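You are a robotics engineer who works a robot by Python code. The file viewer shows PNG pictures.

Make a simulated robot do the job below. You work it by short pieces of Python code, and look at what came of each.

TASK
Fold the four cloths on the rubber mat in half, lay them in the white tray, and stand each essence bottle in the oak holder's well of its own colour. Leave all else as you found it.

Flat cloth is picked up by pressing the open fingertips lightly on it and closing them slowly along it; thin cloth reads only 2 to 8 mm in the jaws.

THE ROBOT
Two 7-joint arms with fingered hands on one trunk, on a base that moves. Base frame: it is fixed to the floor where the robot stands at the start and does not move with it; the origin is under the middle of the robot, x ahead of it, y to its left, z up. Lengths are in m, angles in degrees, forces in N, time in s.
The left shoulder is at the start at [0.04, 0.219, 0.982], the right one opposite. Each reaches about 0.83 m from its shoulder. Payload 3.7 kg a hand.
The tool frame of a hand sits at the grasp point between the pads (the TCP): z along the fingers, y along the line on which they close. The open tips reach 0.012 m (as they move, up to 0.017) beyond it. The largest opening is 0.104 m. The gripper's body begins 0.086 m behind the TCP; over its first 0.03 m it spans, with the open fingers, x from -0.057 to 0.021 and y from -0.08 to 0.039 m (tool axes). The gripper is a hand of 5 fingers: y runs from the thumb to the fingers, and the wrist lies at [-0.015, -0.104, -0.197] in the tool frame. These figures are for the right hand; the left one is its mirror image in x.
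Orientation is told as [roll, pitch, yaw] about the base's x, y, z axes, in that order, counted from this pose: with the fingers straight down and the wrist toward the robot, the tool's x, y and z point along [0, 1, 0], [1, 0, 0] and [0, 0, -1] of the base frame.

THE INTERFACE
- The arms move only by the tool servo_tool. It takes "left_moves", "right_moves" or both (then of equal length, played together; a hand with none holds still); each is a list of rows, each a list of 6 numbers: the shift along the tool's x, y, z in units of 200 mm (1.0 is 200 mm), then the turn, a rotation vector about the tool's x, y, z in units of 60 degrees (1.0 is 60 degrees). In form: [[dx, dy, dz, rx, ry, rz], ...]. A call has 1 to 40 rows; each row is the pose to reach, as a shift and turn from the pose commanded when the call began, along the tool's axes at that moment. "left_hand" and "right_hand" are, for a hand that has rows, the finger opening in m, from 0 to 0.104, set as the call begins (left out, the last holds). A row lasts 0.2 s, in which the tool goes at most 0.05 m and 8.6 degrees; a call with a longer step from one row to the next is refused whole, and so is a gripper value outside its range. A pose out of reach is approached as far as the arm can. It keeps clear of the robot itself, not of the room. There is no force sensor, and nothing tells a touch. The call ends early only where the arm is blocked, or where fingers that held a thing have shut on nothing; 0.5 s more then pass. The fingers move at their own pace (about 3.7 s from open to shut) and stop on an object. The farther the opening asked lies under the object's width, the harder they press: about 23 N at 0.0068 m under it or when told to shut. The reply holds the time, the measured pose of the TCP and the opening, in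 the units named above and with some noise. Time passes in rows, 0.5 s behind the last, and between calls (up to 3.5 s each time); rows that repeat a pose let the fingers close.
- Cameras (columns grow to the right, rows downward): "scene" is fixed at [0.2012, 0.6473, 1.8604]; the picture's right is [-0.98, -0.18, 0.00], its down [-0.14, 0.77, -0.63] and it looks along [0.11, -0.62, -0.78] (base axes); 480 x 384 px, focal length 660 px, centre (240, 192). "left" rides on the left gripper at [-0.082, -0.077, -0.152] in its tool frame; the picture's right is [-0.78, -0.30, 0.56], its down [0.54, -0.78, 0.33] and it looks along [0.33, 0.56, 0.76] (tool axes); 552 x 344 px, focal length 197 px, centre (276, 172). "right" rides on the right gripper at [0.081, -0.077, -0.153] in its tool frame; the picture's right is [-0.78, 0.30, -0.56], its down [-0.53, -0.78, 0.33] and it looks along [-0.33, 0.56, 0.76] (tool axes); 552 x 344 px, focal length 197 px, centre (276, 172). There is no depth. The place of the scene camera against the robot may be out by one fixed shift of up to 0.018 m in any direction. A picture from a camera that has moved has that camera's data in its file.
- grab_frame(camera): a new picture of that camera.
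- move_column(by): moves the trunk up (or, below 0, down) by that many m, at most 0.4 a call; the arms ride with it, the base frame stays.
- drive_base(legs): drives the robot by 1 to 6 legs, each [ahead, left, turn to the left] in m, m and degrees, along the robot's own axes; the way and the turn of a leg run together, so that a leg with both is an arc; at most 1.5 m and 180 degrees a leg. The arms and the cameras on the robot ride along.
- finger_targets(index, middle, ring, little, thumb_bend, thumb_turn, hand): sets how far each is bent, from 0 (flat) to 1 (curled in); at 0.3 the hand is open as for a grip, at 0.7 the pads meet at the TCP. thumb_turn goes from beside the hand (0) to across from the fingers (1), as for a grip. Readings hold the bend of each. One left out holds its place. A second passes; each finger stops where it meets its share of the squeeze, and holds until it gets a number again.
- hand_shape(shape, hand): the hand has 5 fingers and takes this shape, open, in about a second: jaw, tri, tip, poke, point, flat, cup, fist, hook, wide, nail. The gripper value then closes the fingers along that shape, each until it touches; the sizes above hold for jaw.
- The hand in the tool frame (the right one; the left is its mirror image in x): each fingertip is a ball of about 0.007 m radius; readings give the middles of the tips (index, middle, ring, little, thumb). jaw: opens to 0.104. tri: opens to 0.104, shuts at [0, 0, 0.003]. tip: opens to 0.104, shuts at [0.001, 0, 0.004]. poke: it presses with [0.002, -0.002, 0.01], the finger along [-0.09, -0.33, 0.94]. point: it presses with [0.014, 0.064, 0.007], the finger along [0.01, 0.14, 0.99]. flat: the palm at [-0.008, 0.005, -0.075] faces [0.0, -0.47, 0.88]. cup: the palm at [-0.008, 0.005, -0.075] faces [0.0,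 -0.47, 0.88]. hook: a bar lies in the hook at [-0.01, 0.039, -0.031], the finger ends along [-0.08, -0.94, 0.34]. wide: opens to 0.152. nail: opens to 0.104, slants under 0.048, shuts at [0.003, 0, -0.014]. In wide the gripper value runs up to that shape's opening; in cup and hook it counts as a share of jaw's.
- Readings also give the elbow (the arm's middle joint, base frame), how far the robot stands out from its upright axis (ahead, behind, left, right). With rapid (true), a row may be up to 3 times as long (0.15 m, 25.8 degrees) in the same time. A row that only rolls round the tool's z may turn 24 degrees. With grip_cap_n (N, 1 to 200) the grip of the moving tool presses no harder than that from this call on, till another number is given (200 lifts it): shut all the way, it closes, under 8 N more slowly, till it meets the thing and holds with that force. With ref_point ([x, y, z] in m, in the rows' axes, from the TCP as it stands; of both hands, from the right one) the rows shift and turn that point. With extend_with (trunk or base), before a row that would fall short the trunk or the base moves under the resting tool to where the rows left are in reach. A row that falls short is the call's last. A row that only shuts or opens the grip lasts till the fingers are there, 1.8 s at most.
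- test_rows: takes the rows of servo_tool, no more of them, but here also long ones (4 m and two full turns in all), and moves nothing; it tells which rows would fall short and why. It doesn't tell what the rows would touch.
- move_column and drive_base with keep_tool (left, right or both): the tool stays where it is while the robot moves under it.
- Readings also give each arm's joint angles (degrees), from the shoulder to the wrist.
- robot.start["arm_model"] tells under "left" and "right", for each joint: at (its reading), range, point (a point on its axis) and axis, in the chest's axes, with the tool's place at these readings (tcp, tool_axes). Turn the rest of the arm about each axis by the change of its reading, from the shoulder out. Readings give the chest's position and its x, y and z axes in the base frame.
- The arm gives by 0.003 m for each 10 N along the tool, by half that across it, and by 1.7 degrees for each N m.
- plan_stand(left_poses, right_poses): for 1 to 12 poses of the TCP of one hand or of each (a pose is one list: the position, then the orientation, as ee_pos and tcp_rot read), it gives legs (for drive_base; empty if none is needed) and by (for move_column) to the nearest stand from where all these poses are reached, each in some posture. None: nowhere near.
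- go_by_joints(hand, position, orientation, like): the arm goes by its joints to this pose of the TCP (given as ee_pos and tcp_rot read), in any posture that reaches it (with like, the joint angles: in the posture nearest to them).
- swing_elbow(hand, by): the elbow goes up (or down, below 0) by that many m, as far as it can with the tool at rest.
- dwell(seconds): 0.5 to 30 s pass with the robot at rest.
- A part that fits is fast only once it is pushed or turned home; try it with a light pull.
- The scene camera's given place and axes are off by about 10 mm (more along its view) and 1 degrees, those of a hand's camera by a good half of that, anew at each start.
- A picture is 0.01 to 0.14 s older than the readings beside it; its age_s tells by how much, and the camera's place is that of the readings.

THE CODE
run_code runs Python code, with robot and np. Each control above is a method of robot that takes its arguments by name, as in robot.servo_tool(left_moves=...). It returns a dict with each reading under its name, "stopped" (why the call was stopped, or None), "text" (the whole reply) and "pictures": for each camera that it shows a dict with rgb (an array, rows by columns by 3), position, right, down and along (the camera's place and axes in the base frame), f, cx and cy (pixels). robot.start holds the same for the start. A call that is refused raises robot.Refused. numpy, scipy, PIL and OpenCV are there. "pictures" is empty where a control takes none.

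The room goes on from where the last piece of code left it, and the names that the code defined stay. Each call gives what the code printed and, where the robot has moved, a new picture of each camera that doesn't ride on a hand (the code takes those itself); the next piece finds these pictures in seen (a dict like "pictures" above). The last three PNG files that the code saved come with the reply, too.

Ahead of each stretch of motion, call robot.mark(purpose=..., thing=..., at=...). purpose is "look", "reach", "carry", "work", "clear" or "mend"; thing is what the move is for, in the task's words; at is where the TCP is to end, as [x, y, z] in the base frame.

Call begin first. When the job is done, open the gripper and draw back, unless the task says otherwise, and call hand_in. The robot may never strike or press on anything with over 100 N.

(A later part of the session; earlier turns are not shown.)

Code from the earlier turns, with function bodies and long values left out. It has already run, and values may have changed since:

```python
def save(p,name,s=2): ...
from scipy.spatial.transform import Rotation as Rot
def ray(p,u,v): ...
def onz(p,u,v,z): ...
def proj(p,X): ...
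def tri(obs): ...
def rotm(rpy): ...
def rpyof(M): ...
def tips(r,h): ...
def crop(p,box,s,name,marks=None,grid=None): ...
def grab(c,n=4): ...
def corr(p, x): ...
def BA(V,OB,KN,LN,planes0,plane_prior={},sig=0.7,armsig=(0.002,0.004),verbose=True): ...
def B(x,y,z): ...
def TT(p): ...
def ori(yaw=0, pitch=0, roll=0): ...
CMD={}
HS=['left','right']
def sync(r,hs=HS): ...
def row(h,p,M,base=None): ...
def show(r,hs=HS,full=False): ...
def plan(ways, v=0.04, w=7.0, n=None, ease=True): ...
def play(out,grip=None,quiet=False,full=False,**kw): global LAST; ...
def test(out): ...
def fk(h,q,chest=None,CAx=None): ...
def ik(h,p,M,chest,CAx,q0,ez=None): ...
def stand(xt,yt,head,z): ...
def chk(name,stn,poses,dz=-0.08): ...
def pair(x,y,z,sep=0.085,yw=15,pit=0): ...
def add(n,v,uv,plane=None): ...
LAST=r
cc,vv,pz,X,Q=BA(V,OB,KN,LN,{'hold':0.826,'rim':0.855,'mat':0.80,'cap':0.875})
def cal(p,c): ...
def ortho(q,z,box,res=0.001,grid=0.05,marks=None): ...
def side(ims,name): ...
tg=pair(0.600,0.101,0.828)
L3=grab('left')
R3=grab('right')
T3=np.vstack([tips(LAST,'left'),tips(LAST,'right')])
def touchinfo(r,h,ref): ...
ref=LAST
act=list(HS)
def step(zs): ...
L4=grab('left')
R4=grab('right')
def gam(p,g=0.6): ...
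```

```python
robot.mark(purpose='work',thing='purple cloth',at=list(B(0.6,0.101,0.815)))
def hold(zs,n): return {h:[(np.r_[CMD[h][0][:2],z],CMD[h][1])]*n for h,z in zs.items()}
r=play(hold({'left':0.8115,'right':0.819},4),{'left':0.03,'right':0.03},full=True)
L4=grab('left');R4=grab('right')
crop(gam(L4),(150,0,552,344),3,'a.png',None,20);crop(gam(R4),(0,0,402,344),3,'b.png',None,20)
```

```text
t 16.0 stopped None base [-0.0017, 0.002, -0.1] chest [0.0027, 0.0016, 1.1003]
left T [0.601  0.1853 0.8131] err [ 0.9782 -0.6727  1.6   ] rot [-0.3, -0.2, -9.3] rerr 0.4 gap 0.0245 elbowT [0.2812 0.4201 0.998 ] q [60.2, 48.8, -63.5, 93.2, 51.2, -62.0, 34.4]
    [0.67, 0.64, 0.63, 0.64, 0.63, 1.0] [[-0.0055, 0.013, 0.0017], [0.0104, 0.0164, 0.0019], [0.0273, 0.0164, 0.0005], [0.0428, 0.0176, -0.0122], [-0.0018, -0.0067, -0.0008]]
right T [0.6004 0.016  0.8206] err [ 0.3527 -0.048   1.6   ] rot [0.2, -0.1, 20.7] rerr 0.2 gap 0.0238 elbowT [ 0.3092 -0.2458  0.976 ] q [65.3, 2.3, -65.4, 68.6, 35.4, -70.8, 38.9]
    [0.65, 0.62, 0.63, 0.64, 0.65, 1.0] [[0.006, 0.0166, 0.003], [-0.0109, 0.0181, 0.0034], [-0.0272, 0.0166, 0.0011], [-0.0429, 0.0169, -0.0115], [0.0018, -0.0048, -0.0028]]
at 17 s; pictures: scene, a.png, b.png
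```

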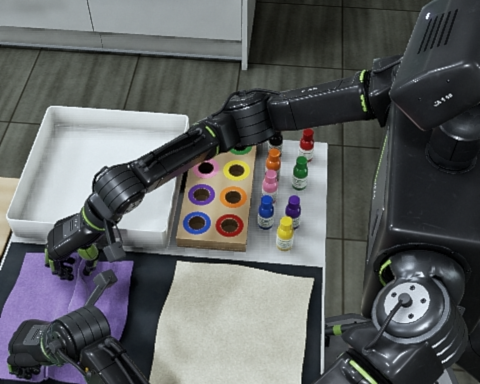

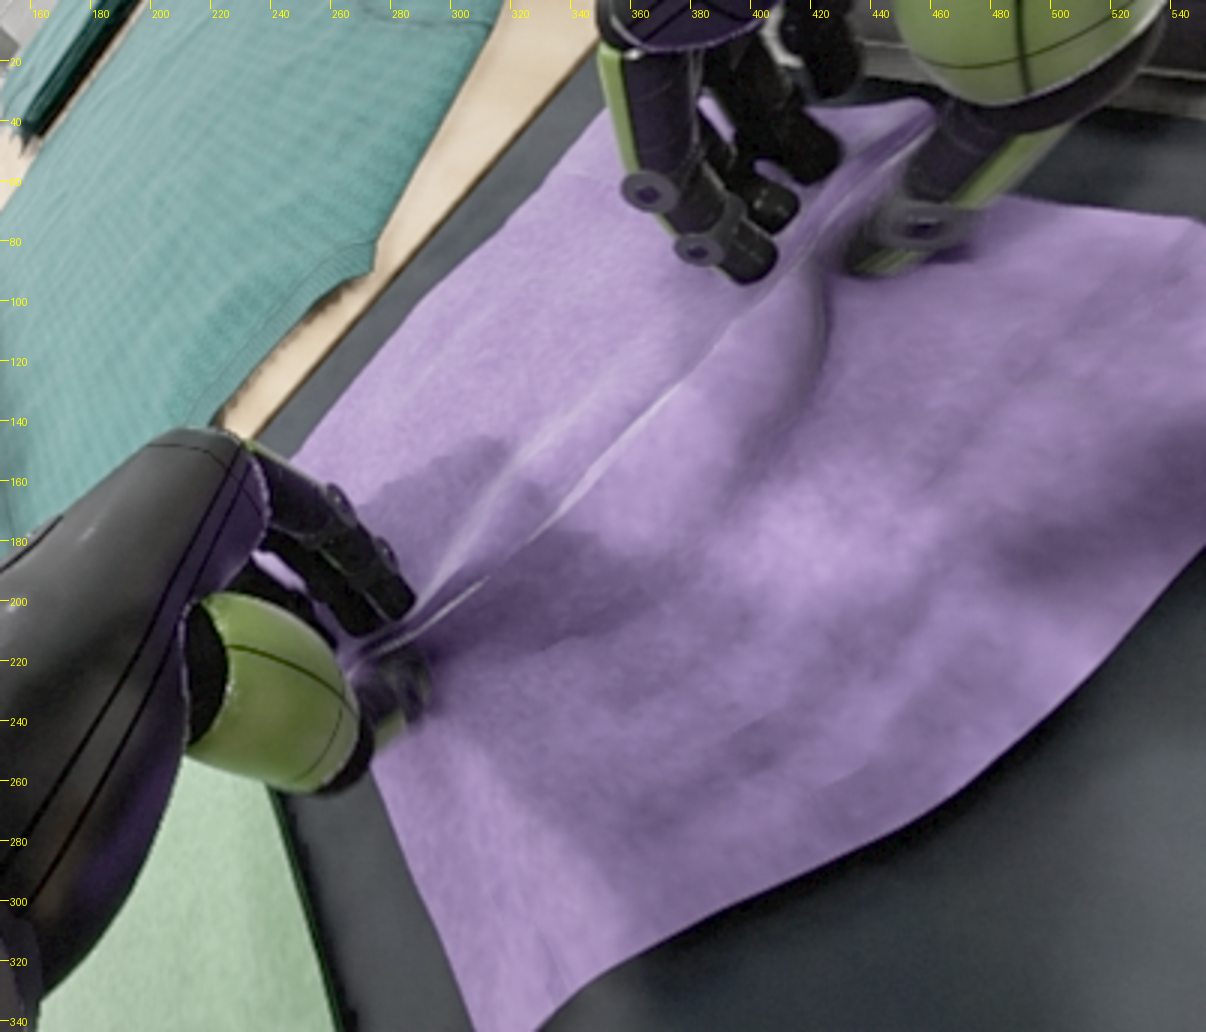

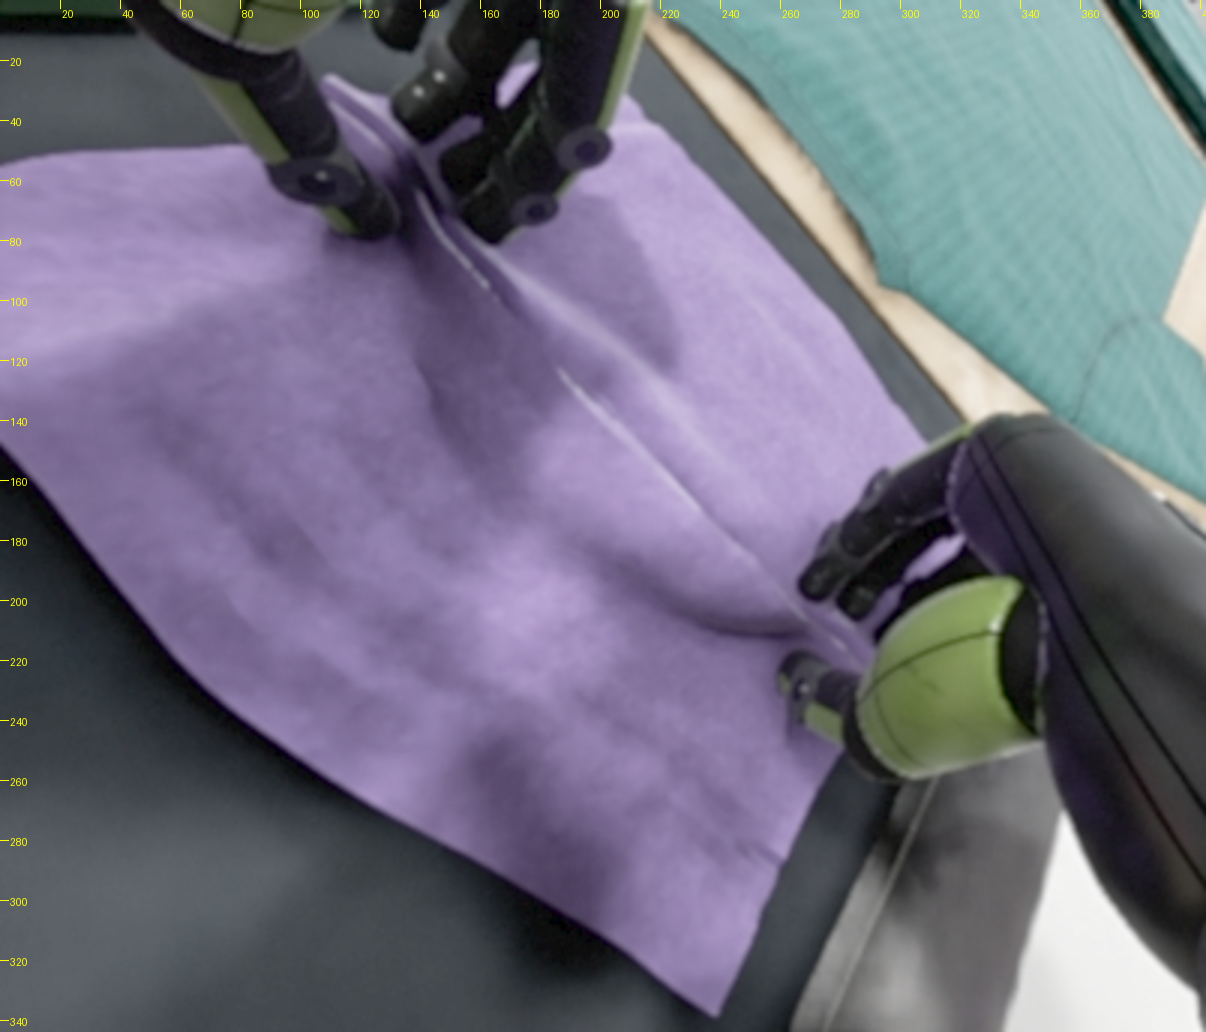

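```python
L4=grab('left',2);R4=grab('right',2);S4=grab('scene',2)
box=(0.44,0.78,-0.06,0.27)
side([ortho(cal(L4,'left'),0.8055,box,0.0007,0.02),ortho(cal(R4,'right'),0.8085,box,0.0007,0.02),ortho(cal(S4,'scene'),0.807,box,0.0007,0.02)],'a.png')
```

```text
at 17 s; pictures: a.png
```

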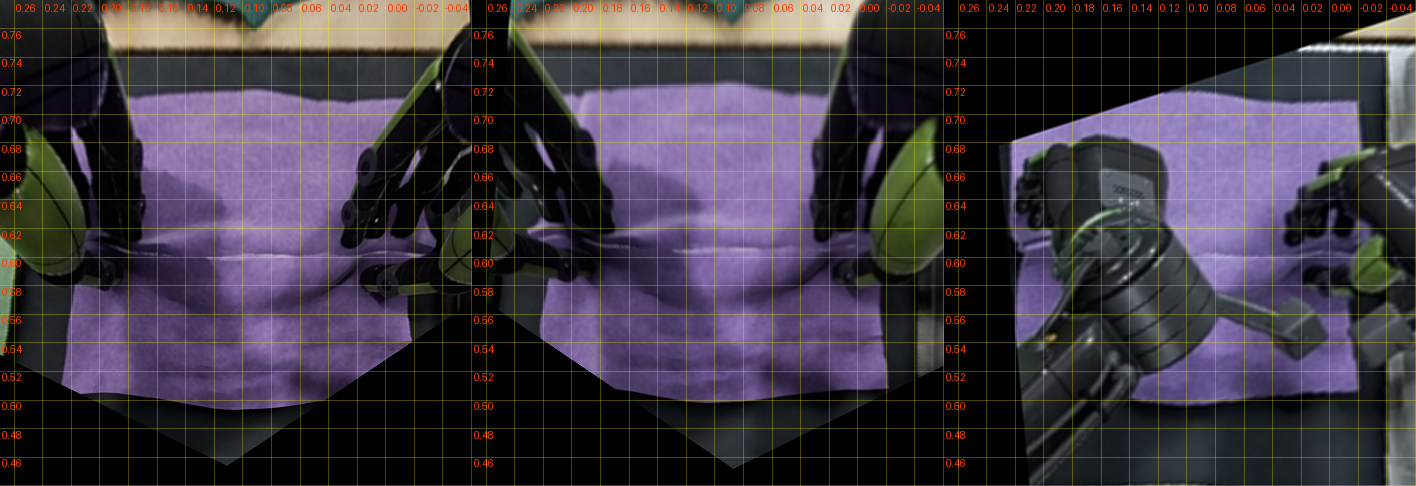

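```python
r=play(hold({'left':0.811,'right':0.8185},4),{'left':0.0,'right':0.0},full=True)
DZ={'left':-0.004,'right':0.0035}   # told z minus mean, from the touch
def pr(x,y,z,sep=0.085,yw=15,pit=0):
    a=pair(x,y,z,sep,yw,pit); return {h:(a[h][0]+np.array([0,0,DZ[h]]),a[h][1]) for h in HS}
def path(*ps): return {h:[p[h] for p in ps] for h in HS}
if min(r['left_finger_gap'],r['right_finger_gap'])>-1:
    robot.mark(purpose='work',thing='purple cloth',at=list(B(0.6,0.101,0.99)))
    r=play(plan(path(pr(0.6,0.101,0.99)),v=0.02),full=True)
L4=grab('left',1);R4=grab('right',1);S4=grab('scene',1)
crop(gam(L4),(150,0,552,344),3,'a.png',None,20);crop(gam(R4),(0,0,402,344),3,'b.png',None,20);crop(S4,(0,140,240,384),4,'c.png',None,20)
```

```text
t 18.2 stopped None base [-0.0017, 0.002, -0.1] chest [0.0024, 0.0016, 1.1003]
left T [0.6016 0.1858 0.8143] err [ 1.6249 -0.2347  3.3   ] rot [-0.3, -0.4, -9.1] rerr 0.5 gap 0.0083 elbowT [0.2801 0.4202 0.9979] q [60.2, 48.8, -63.5, 93.2, 51.0, -62.0, 34.5]
    [0.68, 0.67, 0.7, 0.71, 0.66, 1.0] [[-0.0068, 0.0098, 0.0042], [0.0105, 0.0111, 0.003], [0.0262, 0.0048, 0.0006], [0.0433, 0.0069, -0.0122], [-0.0011, -0.0069, 0.0007]]
right T [0.6005 0.0163 0.8214] err [0.492  0.3401 2.9   ] rot [0.1, -0.2, 20.7] rerr 0.2 gap 0.0112 elbowT [ 0.3093 -0.2449  0.976 ] q [65.3, 2.2, -65.4, 68.5, 35.3, -70.8, 39.0]
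    [0.66, 0.65, 0.69, 0.7, 0.68, 1.0] [[0.0063, 0.0125, 0.0028], [-0.0117, 0.0133, 0.004], [-0.0268, 0.0093, 0.0005], [-0.042, 0.0096, -0.0114], [0.0006, -0.0054, 0.0008]]
t 20.9 stopped None base [-0.0017, 0.002, -0.1] chest [0.003, 0.0016, 1.1016]
left T [0.6003 0.1865 0.9865] err [0.2914 0.5014 0.5   ] rot [-0.2, 0.0, -9.5] rerr 0.3 gap 0.0 elbowT [0.3066 0.4133 1.0671] q [78.4, 47.6, -57.3, 93.7, 63.9, -82.3, 30.0]
    [0.65, 0.7, 0.72, 0.72, 0.69, 1.0] [[-0.0082, 0.0098, 0.0044], [0.0122, 0.0073, 0.0038], [0.0269, -0.0003, 0.0002], [0.0423, 0.0014, -0.0128], [-0.0022, -0.0056, 0.0014]]
right T [0.6001 0.0164 0.9941] err [0.094  0.3798 0.6   ] rot [0.2, 0.1, 20.6] rerr 0.2 gap 0.005 elbowT [ 0.3334 -0.2344  1.068 ] q [81.9, -0.4, -56.9, 68.2, 45.4, -87.0, 35.5]
    [0.65, 0.67, 0.7, 0.71, 0.69, 1.0] [[0.0053, 0.0133, 0.0041], [-0.0108, 0.0107, 0.0034], [-0.0279, 0.0042, 0.0009], [-0.043, 0.0062, -0.012], [0.0, -0.0063, 0.001]]
at 21 s; pictures: scene, a.png, b.png, c.png
```

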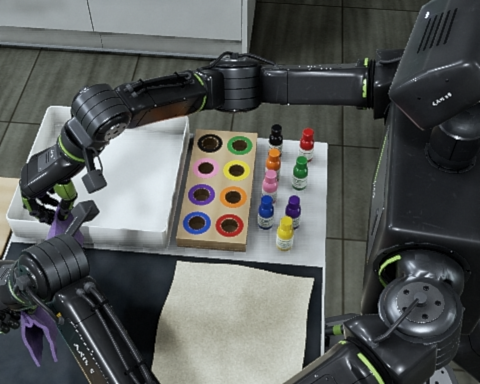

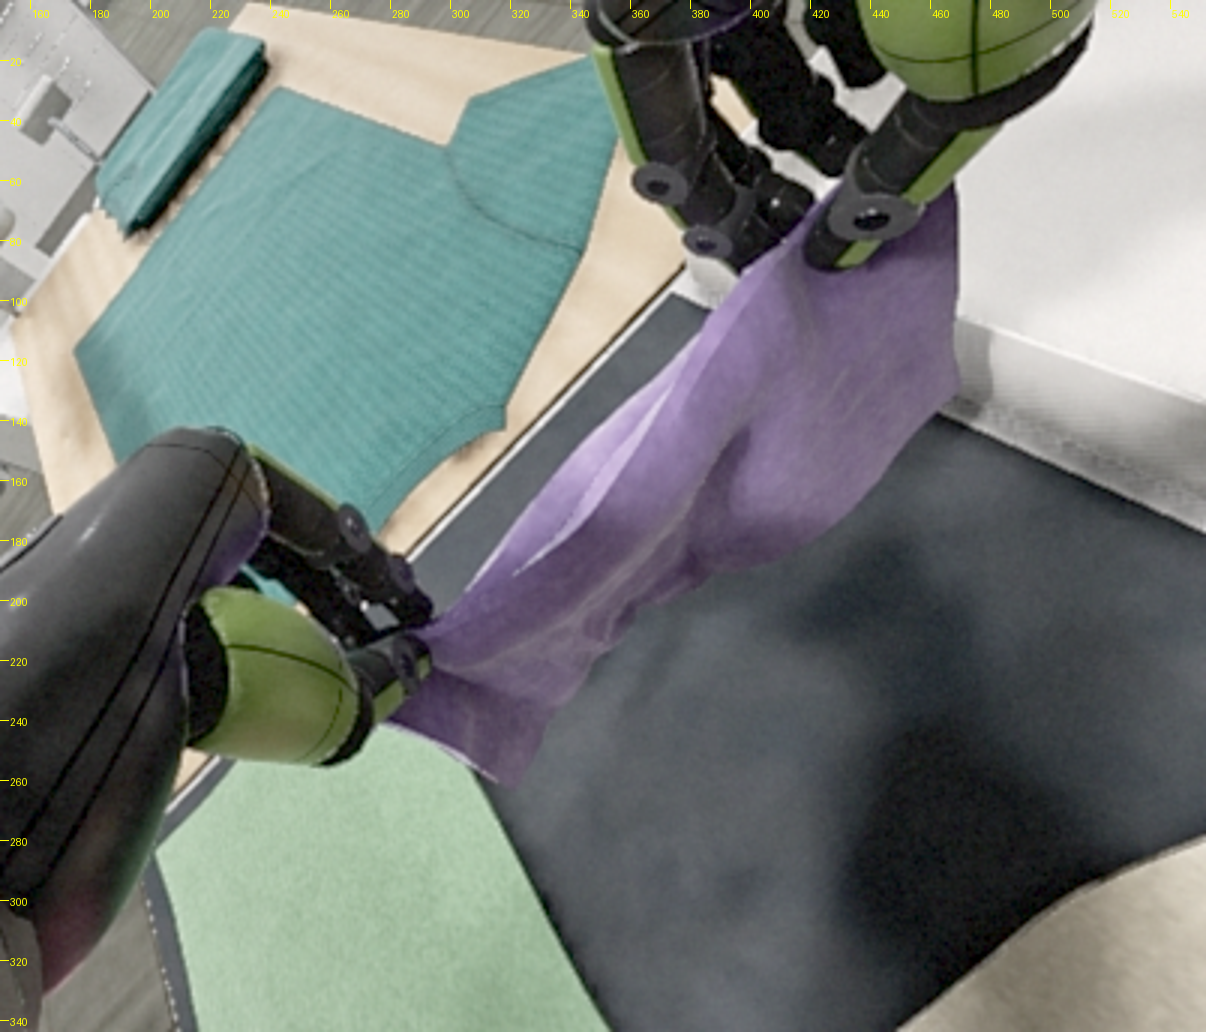

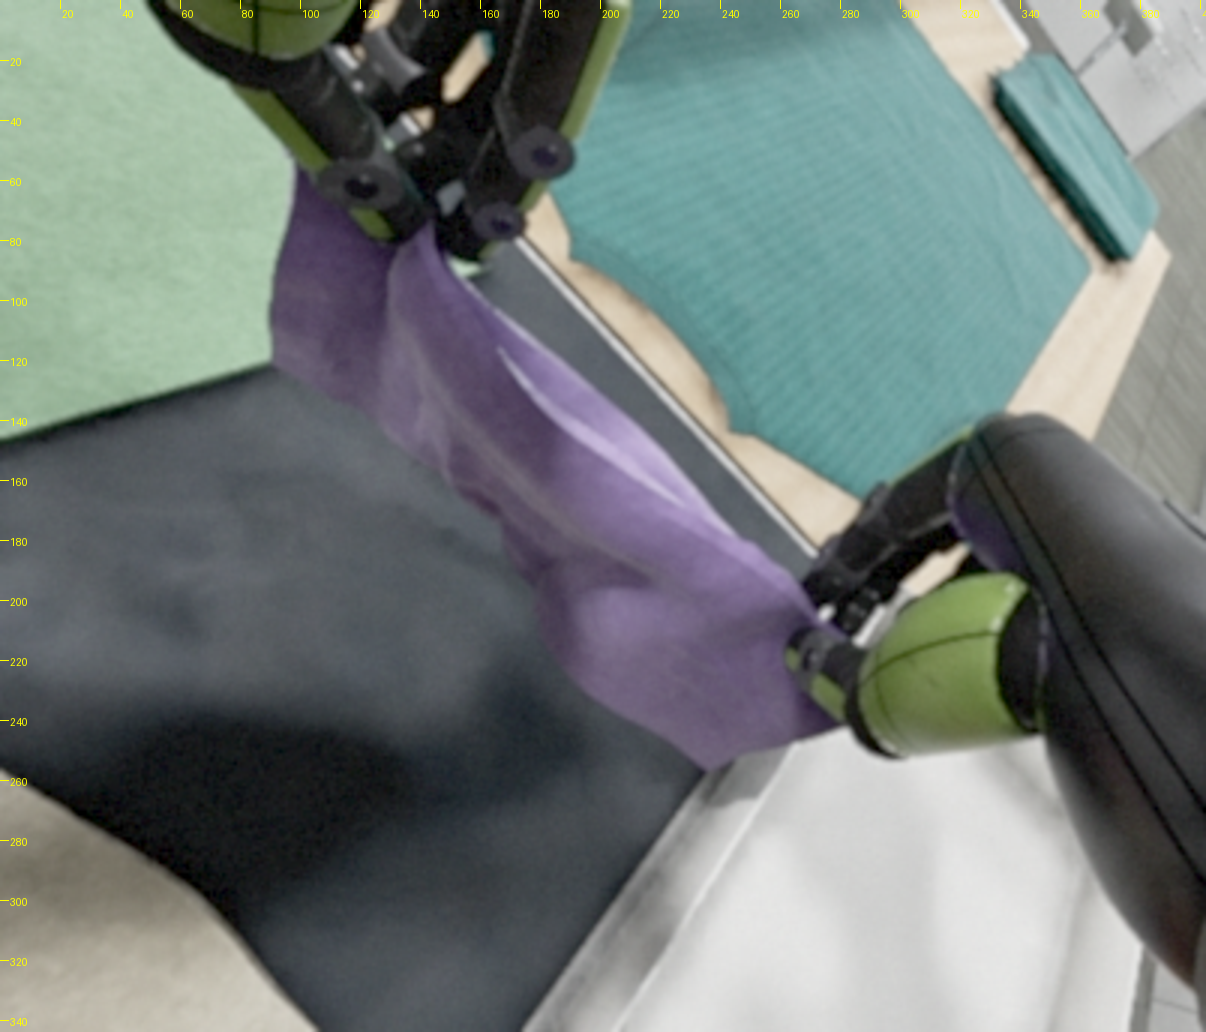

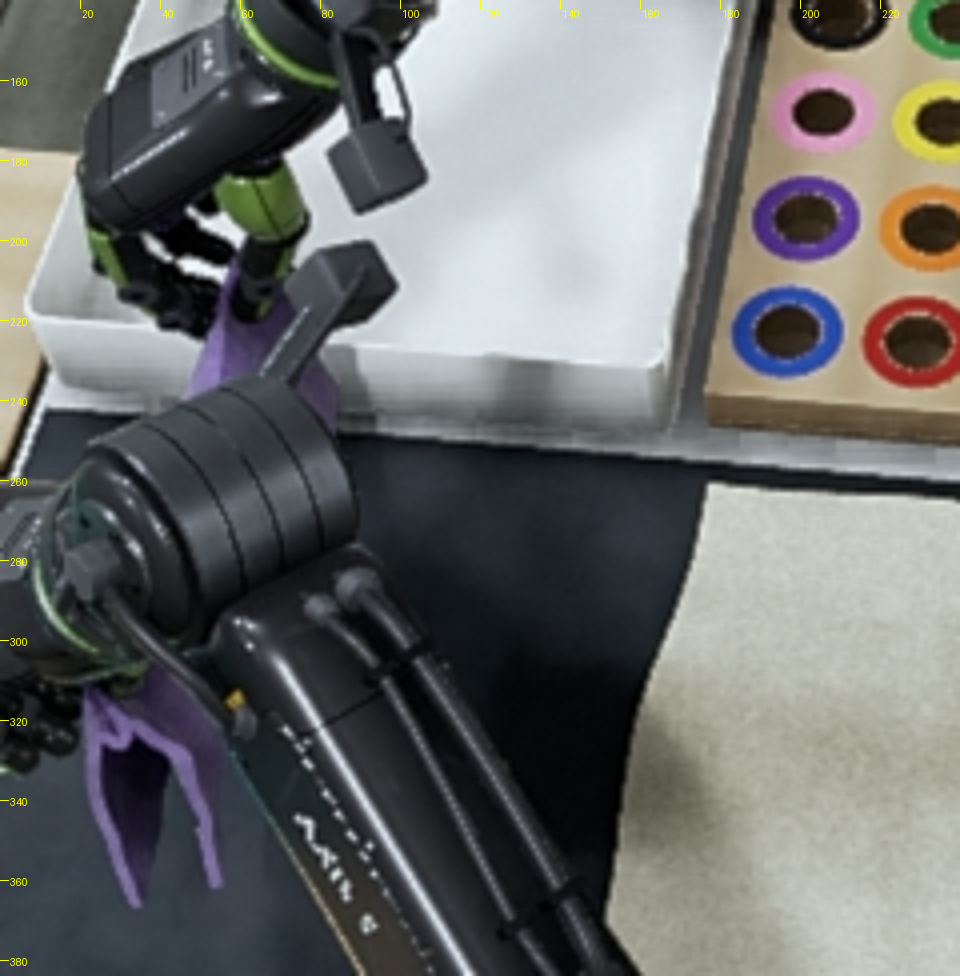

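```python
l,rr,s_=cal(L4,'left'),cal(R4,'right'),cal(S4,'scene')
for n,o in {'nl':[(l,321,261),(rr,91,121),(s_,54,361)],'nr':[(l,469,131),(rr,237,256)]}.items():
    p,e=tri(o); print(n,TT(p),e)
print('fl',TT(onz(s_,34,366,0.872)))
# tray inner floor from earlier views
for n,o in {'fr':[(Q['L1'],1362/3,243/3),(Q['R1'],985/4,468/4)],'nl':[(Q['L1'],1312/3,905/3),(Q['R1'],190/4,510/4)],'fl':[(Q['L1'],1020/3,502/3),(Q['R1'],572/4,190/4)]}.items():
    p,e=tri(o); print('floor',n,TT(p),e)
YT=-0.204
test(plan(path(pr(0.66,-0.05,1.0,pit=10),pr(0.70,YT,0.995,pit=22),pr(0.715,YT,0.94,pit=25),pr(0.68,YT,0.895,pit=25),pr(0.615,YT,0.835,pit=25))))
```

```text
nl [0.5748 0.2155 0.8811] [0.0037, 0.0019, 0.0018]
nr [ 0.5757 -0.0231  0.865 ] [0.0036, 0.0036]
fl [0.6084 0.2229 0.872 ]
floor fr [ 0.7446 -0.3558  0.788 ] [0.0006, 0.0006]
floor nl [ 0.4564 -0.0678  0.8206] [0.0024, 0.0024]
floor fl [ 0.7208 -0.0744  0.8206] [0.0019, 0.0019]
every row is in reach
left fingertips at the last pose, as now bent (base frame): [[0.632, -0.068, 0.83], [0.632, -0.046, 0.832], [0.627, -0.03, 0.835], [0.626, -0.016, 0.848], [0.619, -0.059, 0.827]]
right fingertips at the last pose, as now bent (base frame): [[0.652, -0.217, 0.84], [0.655, -0.233, 0.841], [0.654, -0.251, 0.843], [0.655, -0.265, 0.857], [0.636, -0.228, 0.835]]
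at 23 s; pictures: scene
```

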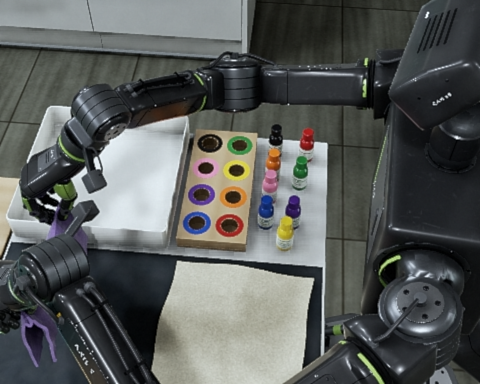

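```python
robot.mark(purpose='carry',thing='purple cloth',at=list(B(0.6,YT,0.833)))
o=plan(path(pr(0.635,0.02,1.008,pit=7),pr(0.69,YT+0.03,1.005,pit=21),pr(0.702,YT,0.985,pit=25),pr(0.708,YT,0.95,pit=25)),v=0.028)
r=play(o,full=True)
def look(n=1,sbox=(0,60,240,290)):
    global Ln,Rn,Sn
    Ln=grab('left',n);Rn=grab('right',n);Sn=grab('scene',n)
    crop(gam(Ln,0.8),(150,0,552,344),3,'a.png',None,20);crop(gam(Rn,0.8),(0,0,402,344),3,'b.png',None,20);crop(Sn,sbox,5,'c.png',None,20)
look()
```

```text
t 27.4 stopped None base [-0.0017, 0.002, -0.1] chest [0.0036, -0.0014, 1.1011]
left T [ 0.7078 -0.1182  0.9474] err [-0.238   0.8209  1.4   ] rot [6.9, -24.3, -10.8] rerr 0.2 gap 0.0 elbowT [0.3726 0.1688 1.0541] q [80.3, 0.9, -74.5, 58.1, 22.3, -60.2, 54.2]
    [0.64, 0.7, 0.72, 0.72, 0.7, 1.0] [[-0.0057, 0.0108, 0.0064], [0.0112, 0.0074, 0.0043], [0.0269, -0.0003, 0.0002], [0.0423, 0.0014, -0.0128], [-0.0024, -0.0042, 0.0011]]
right T [ 0.7079 -0.2891  0.9533] err [-0.1169 -0.1364 -0.2   ] rot [-6.6, -23.9, 22.2] rerr 0.4 gap 0.0032 elbowT [ 0.2634 -0.4012  1.0071] q [67.3, 31.6, -46.5, 68.4, 49.9, -48.6, 2.8]
    [0.64, 0.65, 0.71, 0.71, 0.7, 1.0] [[0.0059, 0.0128, 0.005], [-0.0113, 0.0121, 0.0049], [-0.0284, 0.004, 0.0002], [-0.0435, 0.0048, -0.012], [0.0024, -0.0043, 0.0011]]
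at 28 s; pictures: scene, a.png, b.png, c.png
```

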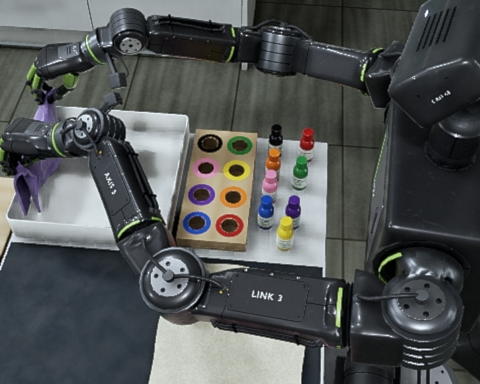

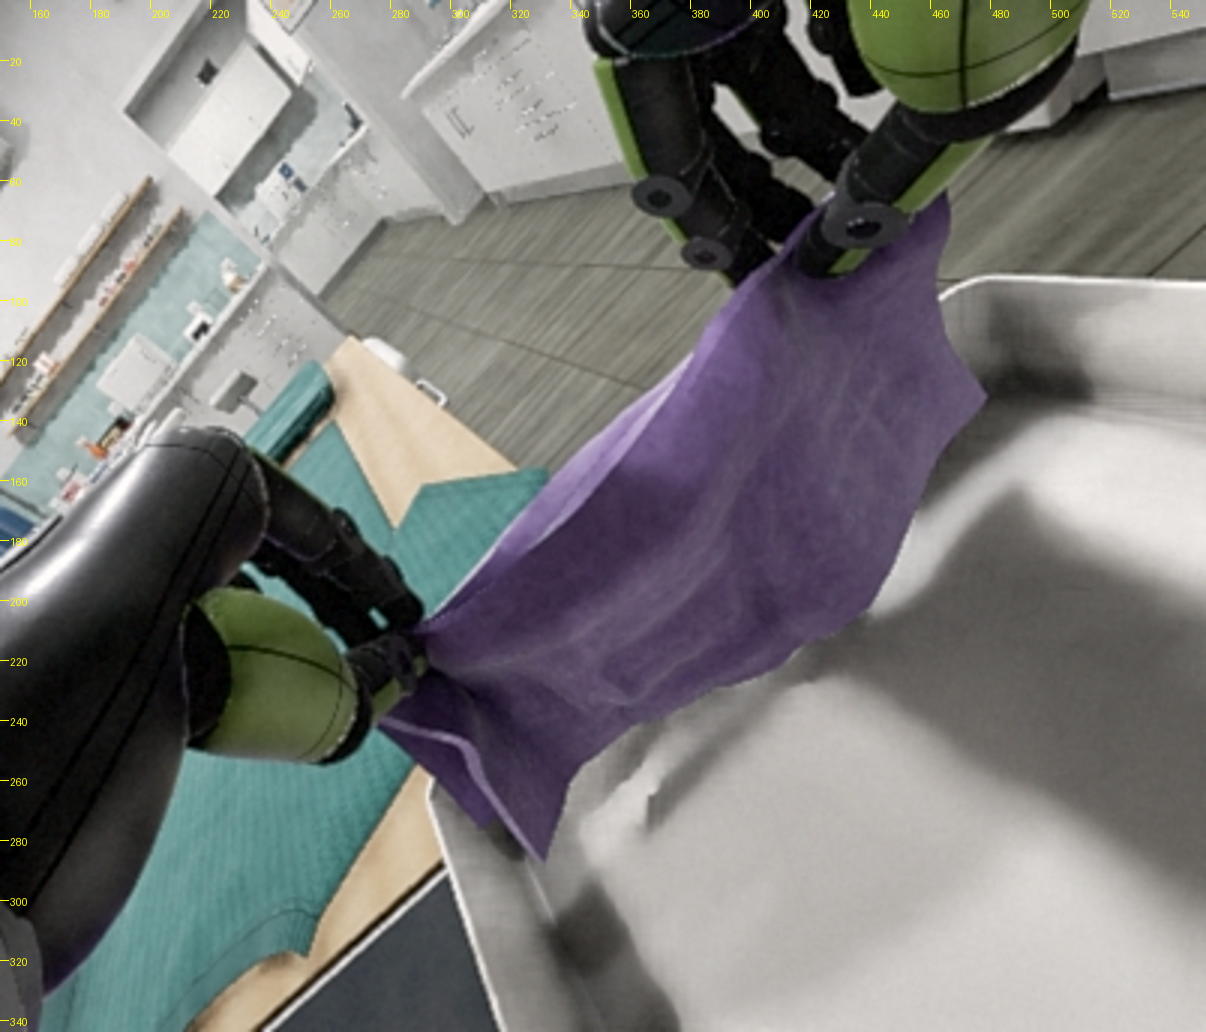

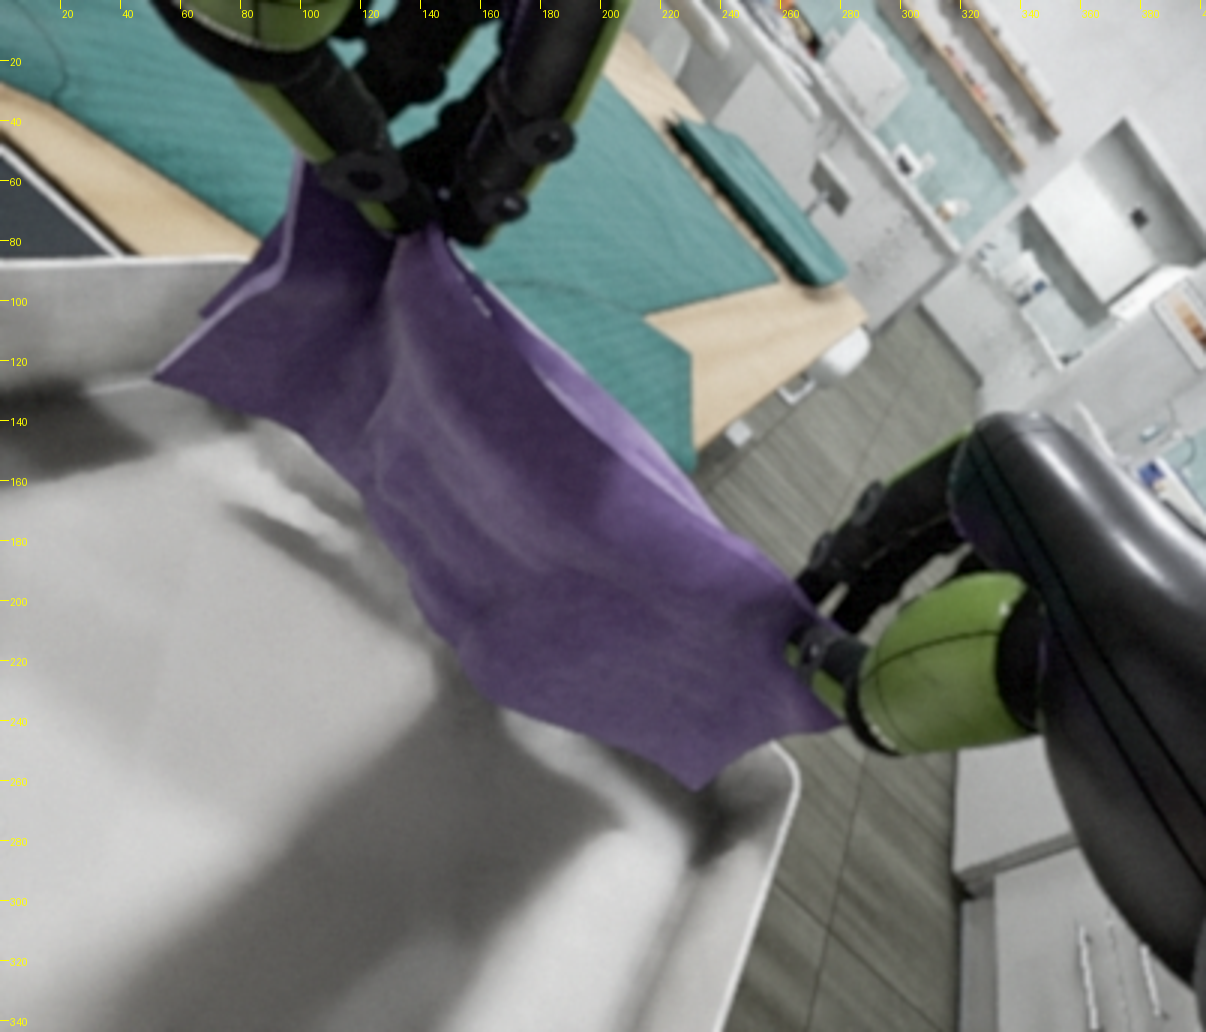

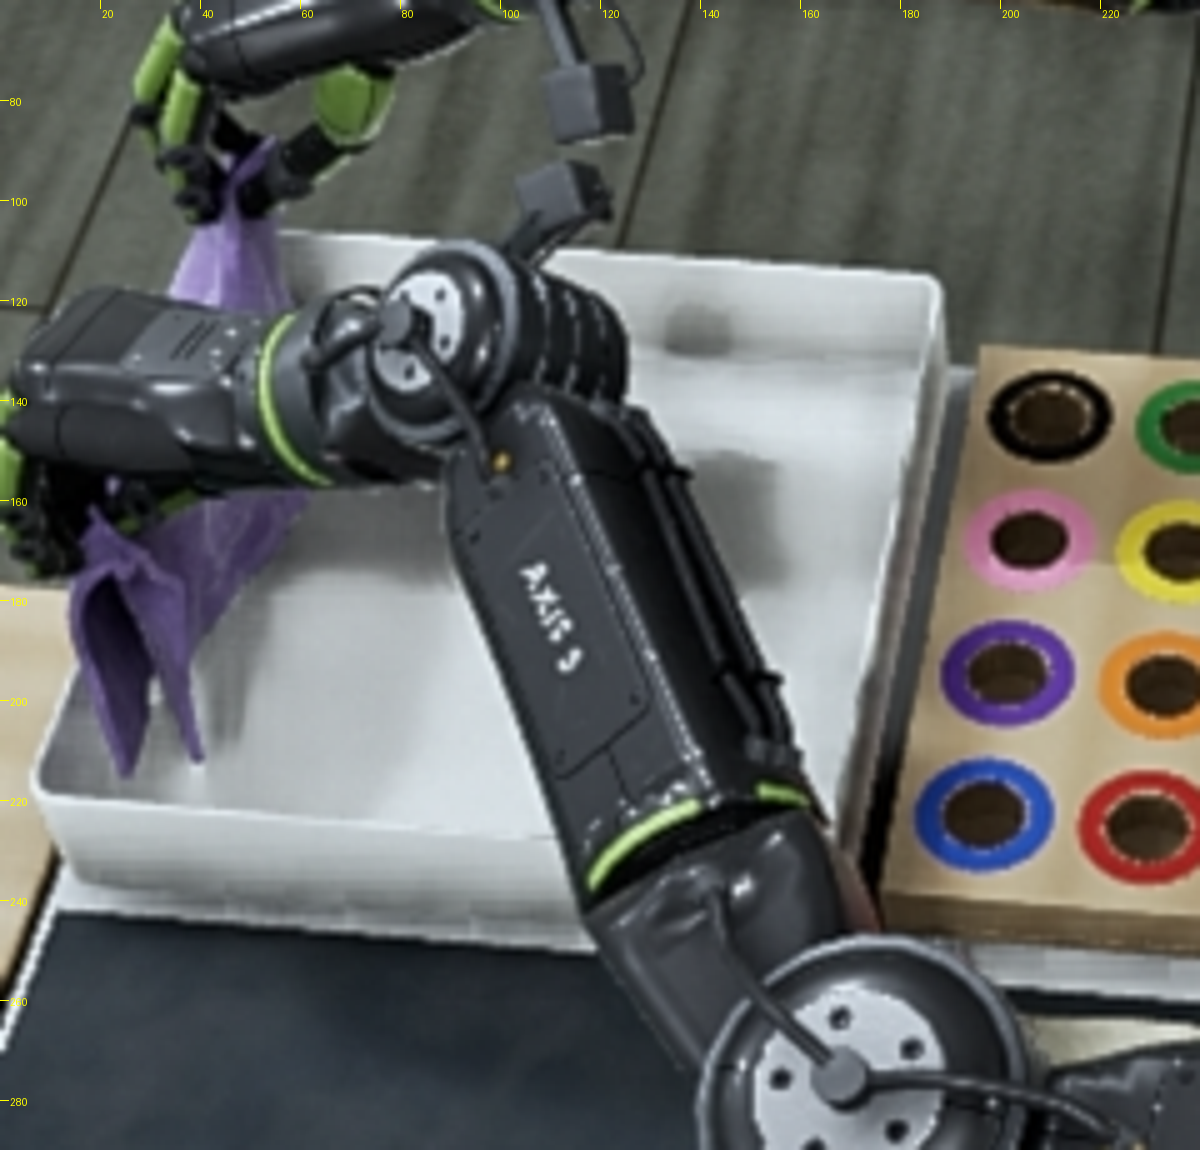

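```python
def cams(): return cal(Ln,'left'),cal(Rn,'right'),cal(Sn,'scene')
l,rr,s_=cams()
for n,o in {'nl':[(l,331,287),(rr,51,126),(s_,39.5,212)],'nr':[(l,479,132),(rr,232,263)],'fl':[(l,312,275),(rr,66,105),(s_,25,215)],'nm':[(l,440,204),(rr,163,235)]}.items():
    p,e=tri(o); print(n,TT(p),e)
```

```text
nl [ 0.6935 -0.0881  0.8434] [0.0041, 0.0031, 0.001]
nr [ 0.7214 -0.3229  0.8342] [0.0029, 0.0029]
fl [ 0.7155 -0.0739  0.8508] [0.004, 0.0033, 0.0007]
nm [ 0.6928 -0.2353  0.8295] [0.0032, 0.0032]
at 28 s; pictures: none, as the robot has not moved
```

```python
robot.mark(purpose='carry',thing='purple cloth',at=list(B(0.585,YT,0.833)))
o=plan(path(pr(0.712,YT,0.928,pit=25),pr(0.682,YT,0.908,pit=25),pr(0.645,YT,0.882,pit=25),pr(0.61,YT,0.853,pit=25),pr(0.585,YT,0.834,pit=25)),v=0.018)
r=play(o,full=True)
look()
```

```text
t 30.7 stopped None base [-0.0017, 0.002, -0.1] chest [0.0024, -0.0015, 1.1007]
left T [ 0.5847 -0.1181  0.8315] err [-0.3341  0.9474  1.5   ] rot [6.9, -24.3, -10.8] rerr 0.2 gap 0.0 elbowT [0.3508 0.2131 0.97  ] q [65.1, 8.5, -82.7, 86.5, 5.1, -74.5, 72.5]
    [0.64, 0.7, 0.72, 0.72, 0.7, 1.0] [[-0.0057, 0.0108, 0.0064], [0.0112, 0.0074, 0.0043], [0.0269, -0.0003, 0.0002], [0.0423, 0.0014, -0.0128], [-0.0024, -0.0042, 0.0011]]
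right T [ 0.5845 -0.2889  0.8382] err [-0.5015  0.1194  0.7   ] rot [-6.7, -23.9, 22.3] rerr 0.3 gap 0.0032 elbowT [ 0.1518 -0.4614  0.94  ] q [40.7, 47.5, -43.8, 99.1, 34.0, -42.6, 22.5]
    [0.64, 0.65, 0.71, 0.71, 0.7, 1.0] [[0.0059, 0.0128, 0.005], [-0.0113, 0.0121, 0.0049], [-0.0284, 0.004, 0.0002], [-0.0435, 0.0048, -0.012], [0.0024, -0.0043, 0.0011]]
at 31 s; pictures: scene, a.png, b.png, c.png
```

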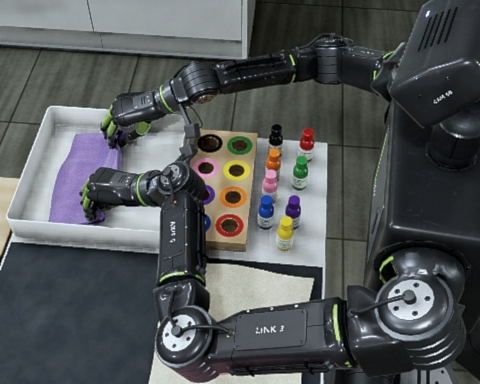

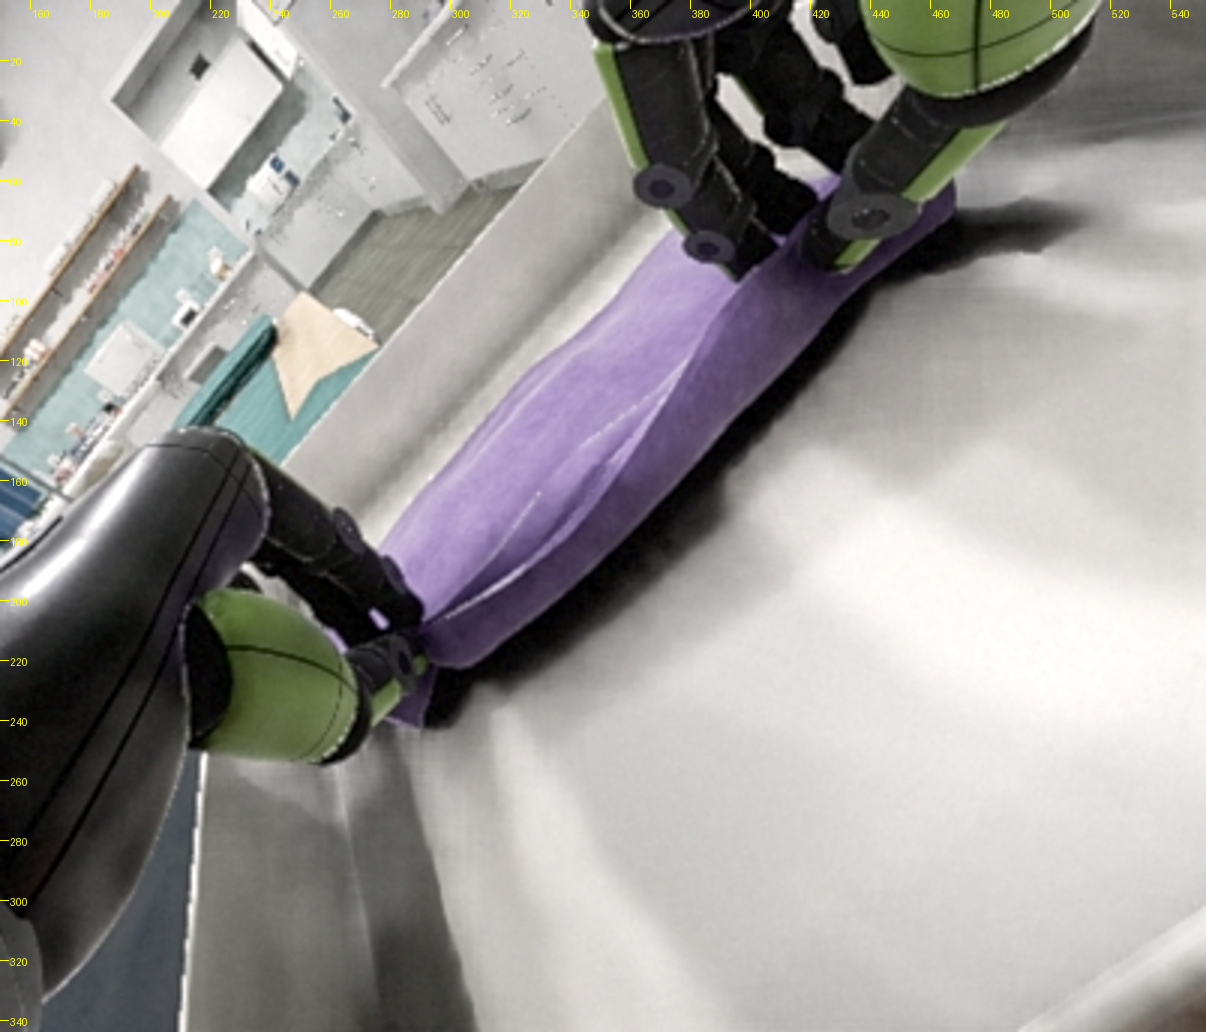

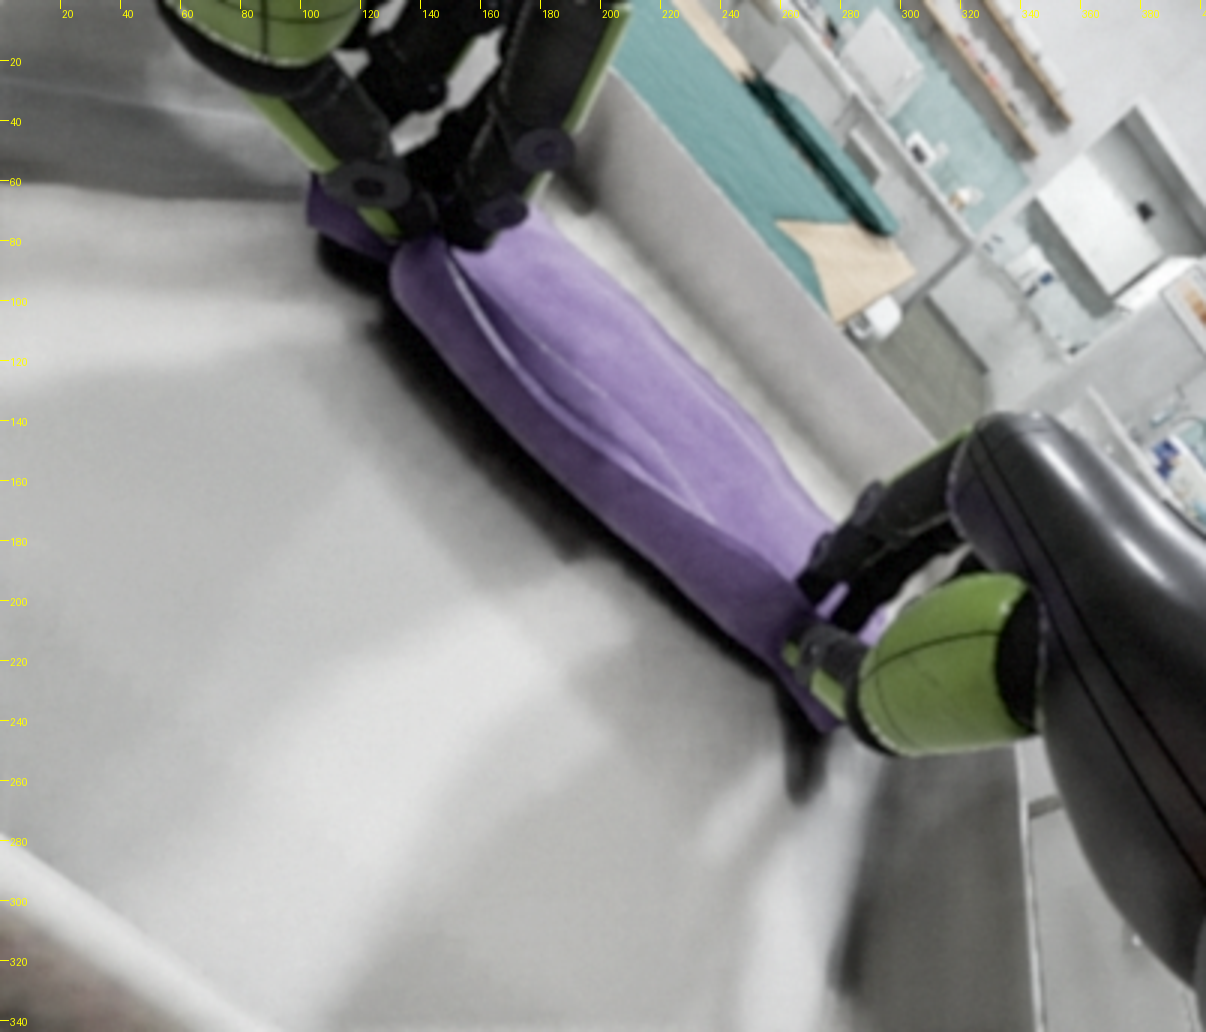

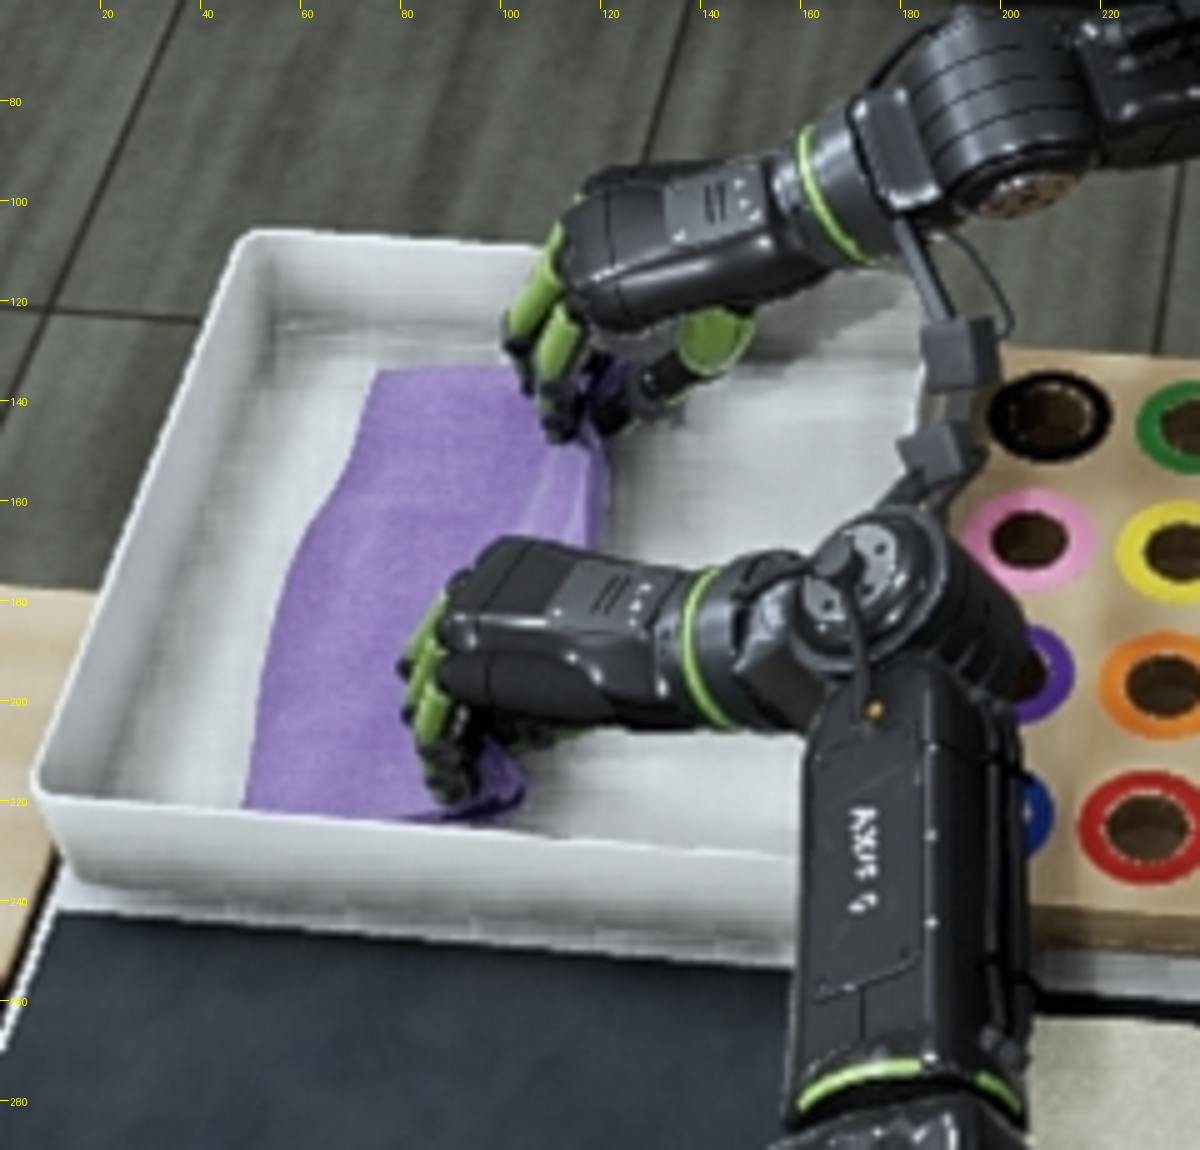

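```python
robot.mark(purpose='clear',thing='purple cloth',at=list(B(0.57,YT,0.93)))
o=plan(path(pr(0.577,YT,0.84,pit=25)),n=4,ease=False)
r=play(o,{'left':0.04,'right':0.04},quiet=True)
print(r['left_finger_gap'],r['right_finger_gap'])
o=plan(path(pr(0.568,YT,0.89,pit=20),pr(0.575,YT+0.05,0.95,pit=10)),v=0.03)
r=play(o,{'left':0.06,'right':0.06},full=True); print(r['stands out'])
look()
```

```text
0.0407 0.0418
t 34.1 stopped None base [-0.0017, 0.002, -0.1] chest [0.003, -0.0008, 1.1015]
left T [ 0.5747 -0.0682  0.9473] err [-0.3335  0.787   1.3   ] rot [2.3, -9.8, -9.4] rerr 0.3 gap 0.0594 elbowT [0.3701 0.2455 1.0337] q [75.9, 14.5, -67.3, 93.0, 34.4, -87.1, 57.1]
    [0.47, 0.47, 0.47, 0.47, 0.47, 1.0] [[-0.0061, 0.0376, 0.0038], [0.0115, 0.0368, 0.0038], [0.0289, 0.038, -0.0005], [0.0429, 0.0403, -0.0123], [0.0002, -0.0384, 0.0028]]
right T [ 0.5745 -0.239   0.9539] err [-0.5009 -0.041   0.4   ] rot [-2.6, -9.4, 21.0] rerr 0.3 gap 0.0583 elbowT [ 0.2319 -0.4351  1.0031] q [63.9, 39.5, -46.0, 98.2, 51.0, -75.8, 22.0]
    [0.48, 0.47, 0.47, 0.47, 0.48, 1.0] [[0.0062, 0.036, 0.0043], [-0.0108, 0.0373, 0.004], [-0.0281, 0.0364, 0.0003], [-0.0429, 0.0395, -0.0119], [0.0005, -0.0386, 0.0032]]
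[0.66, 0.38, 0.35, 0.49]
at 34 s; pictures: scene, a.png, b.png, c.png
```

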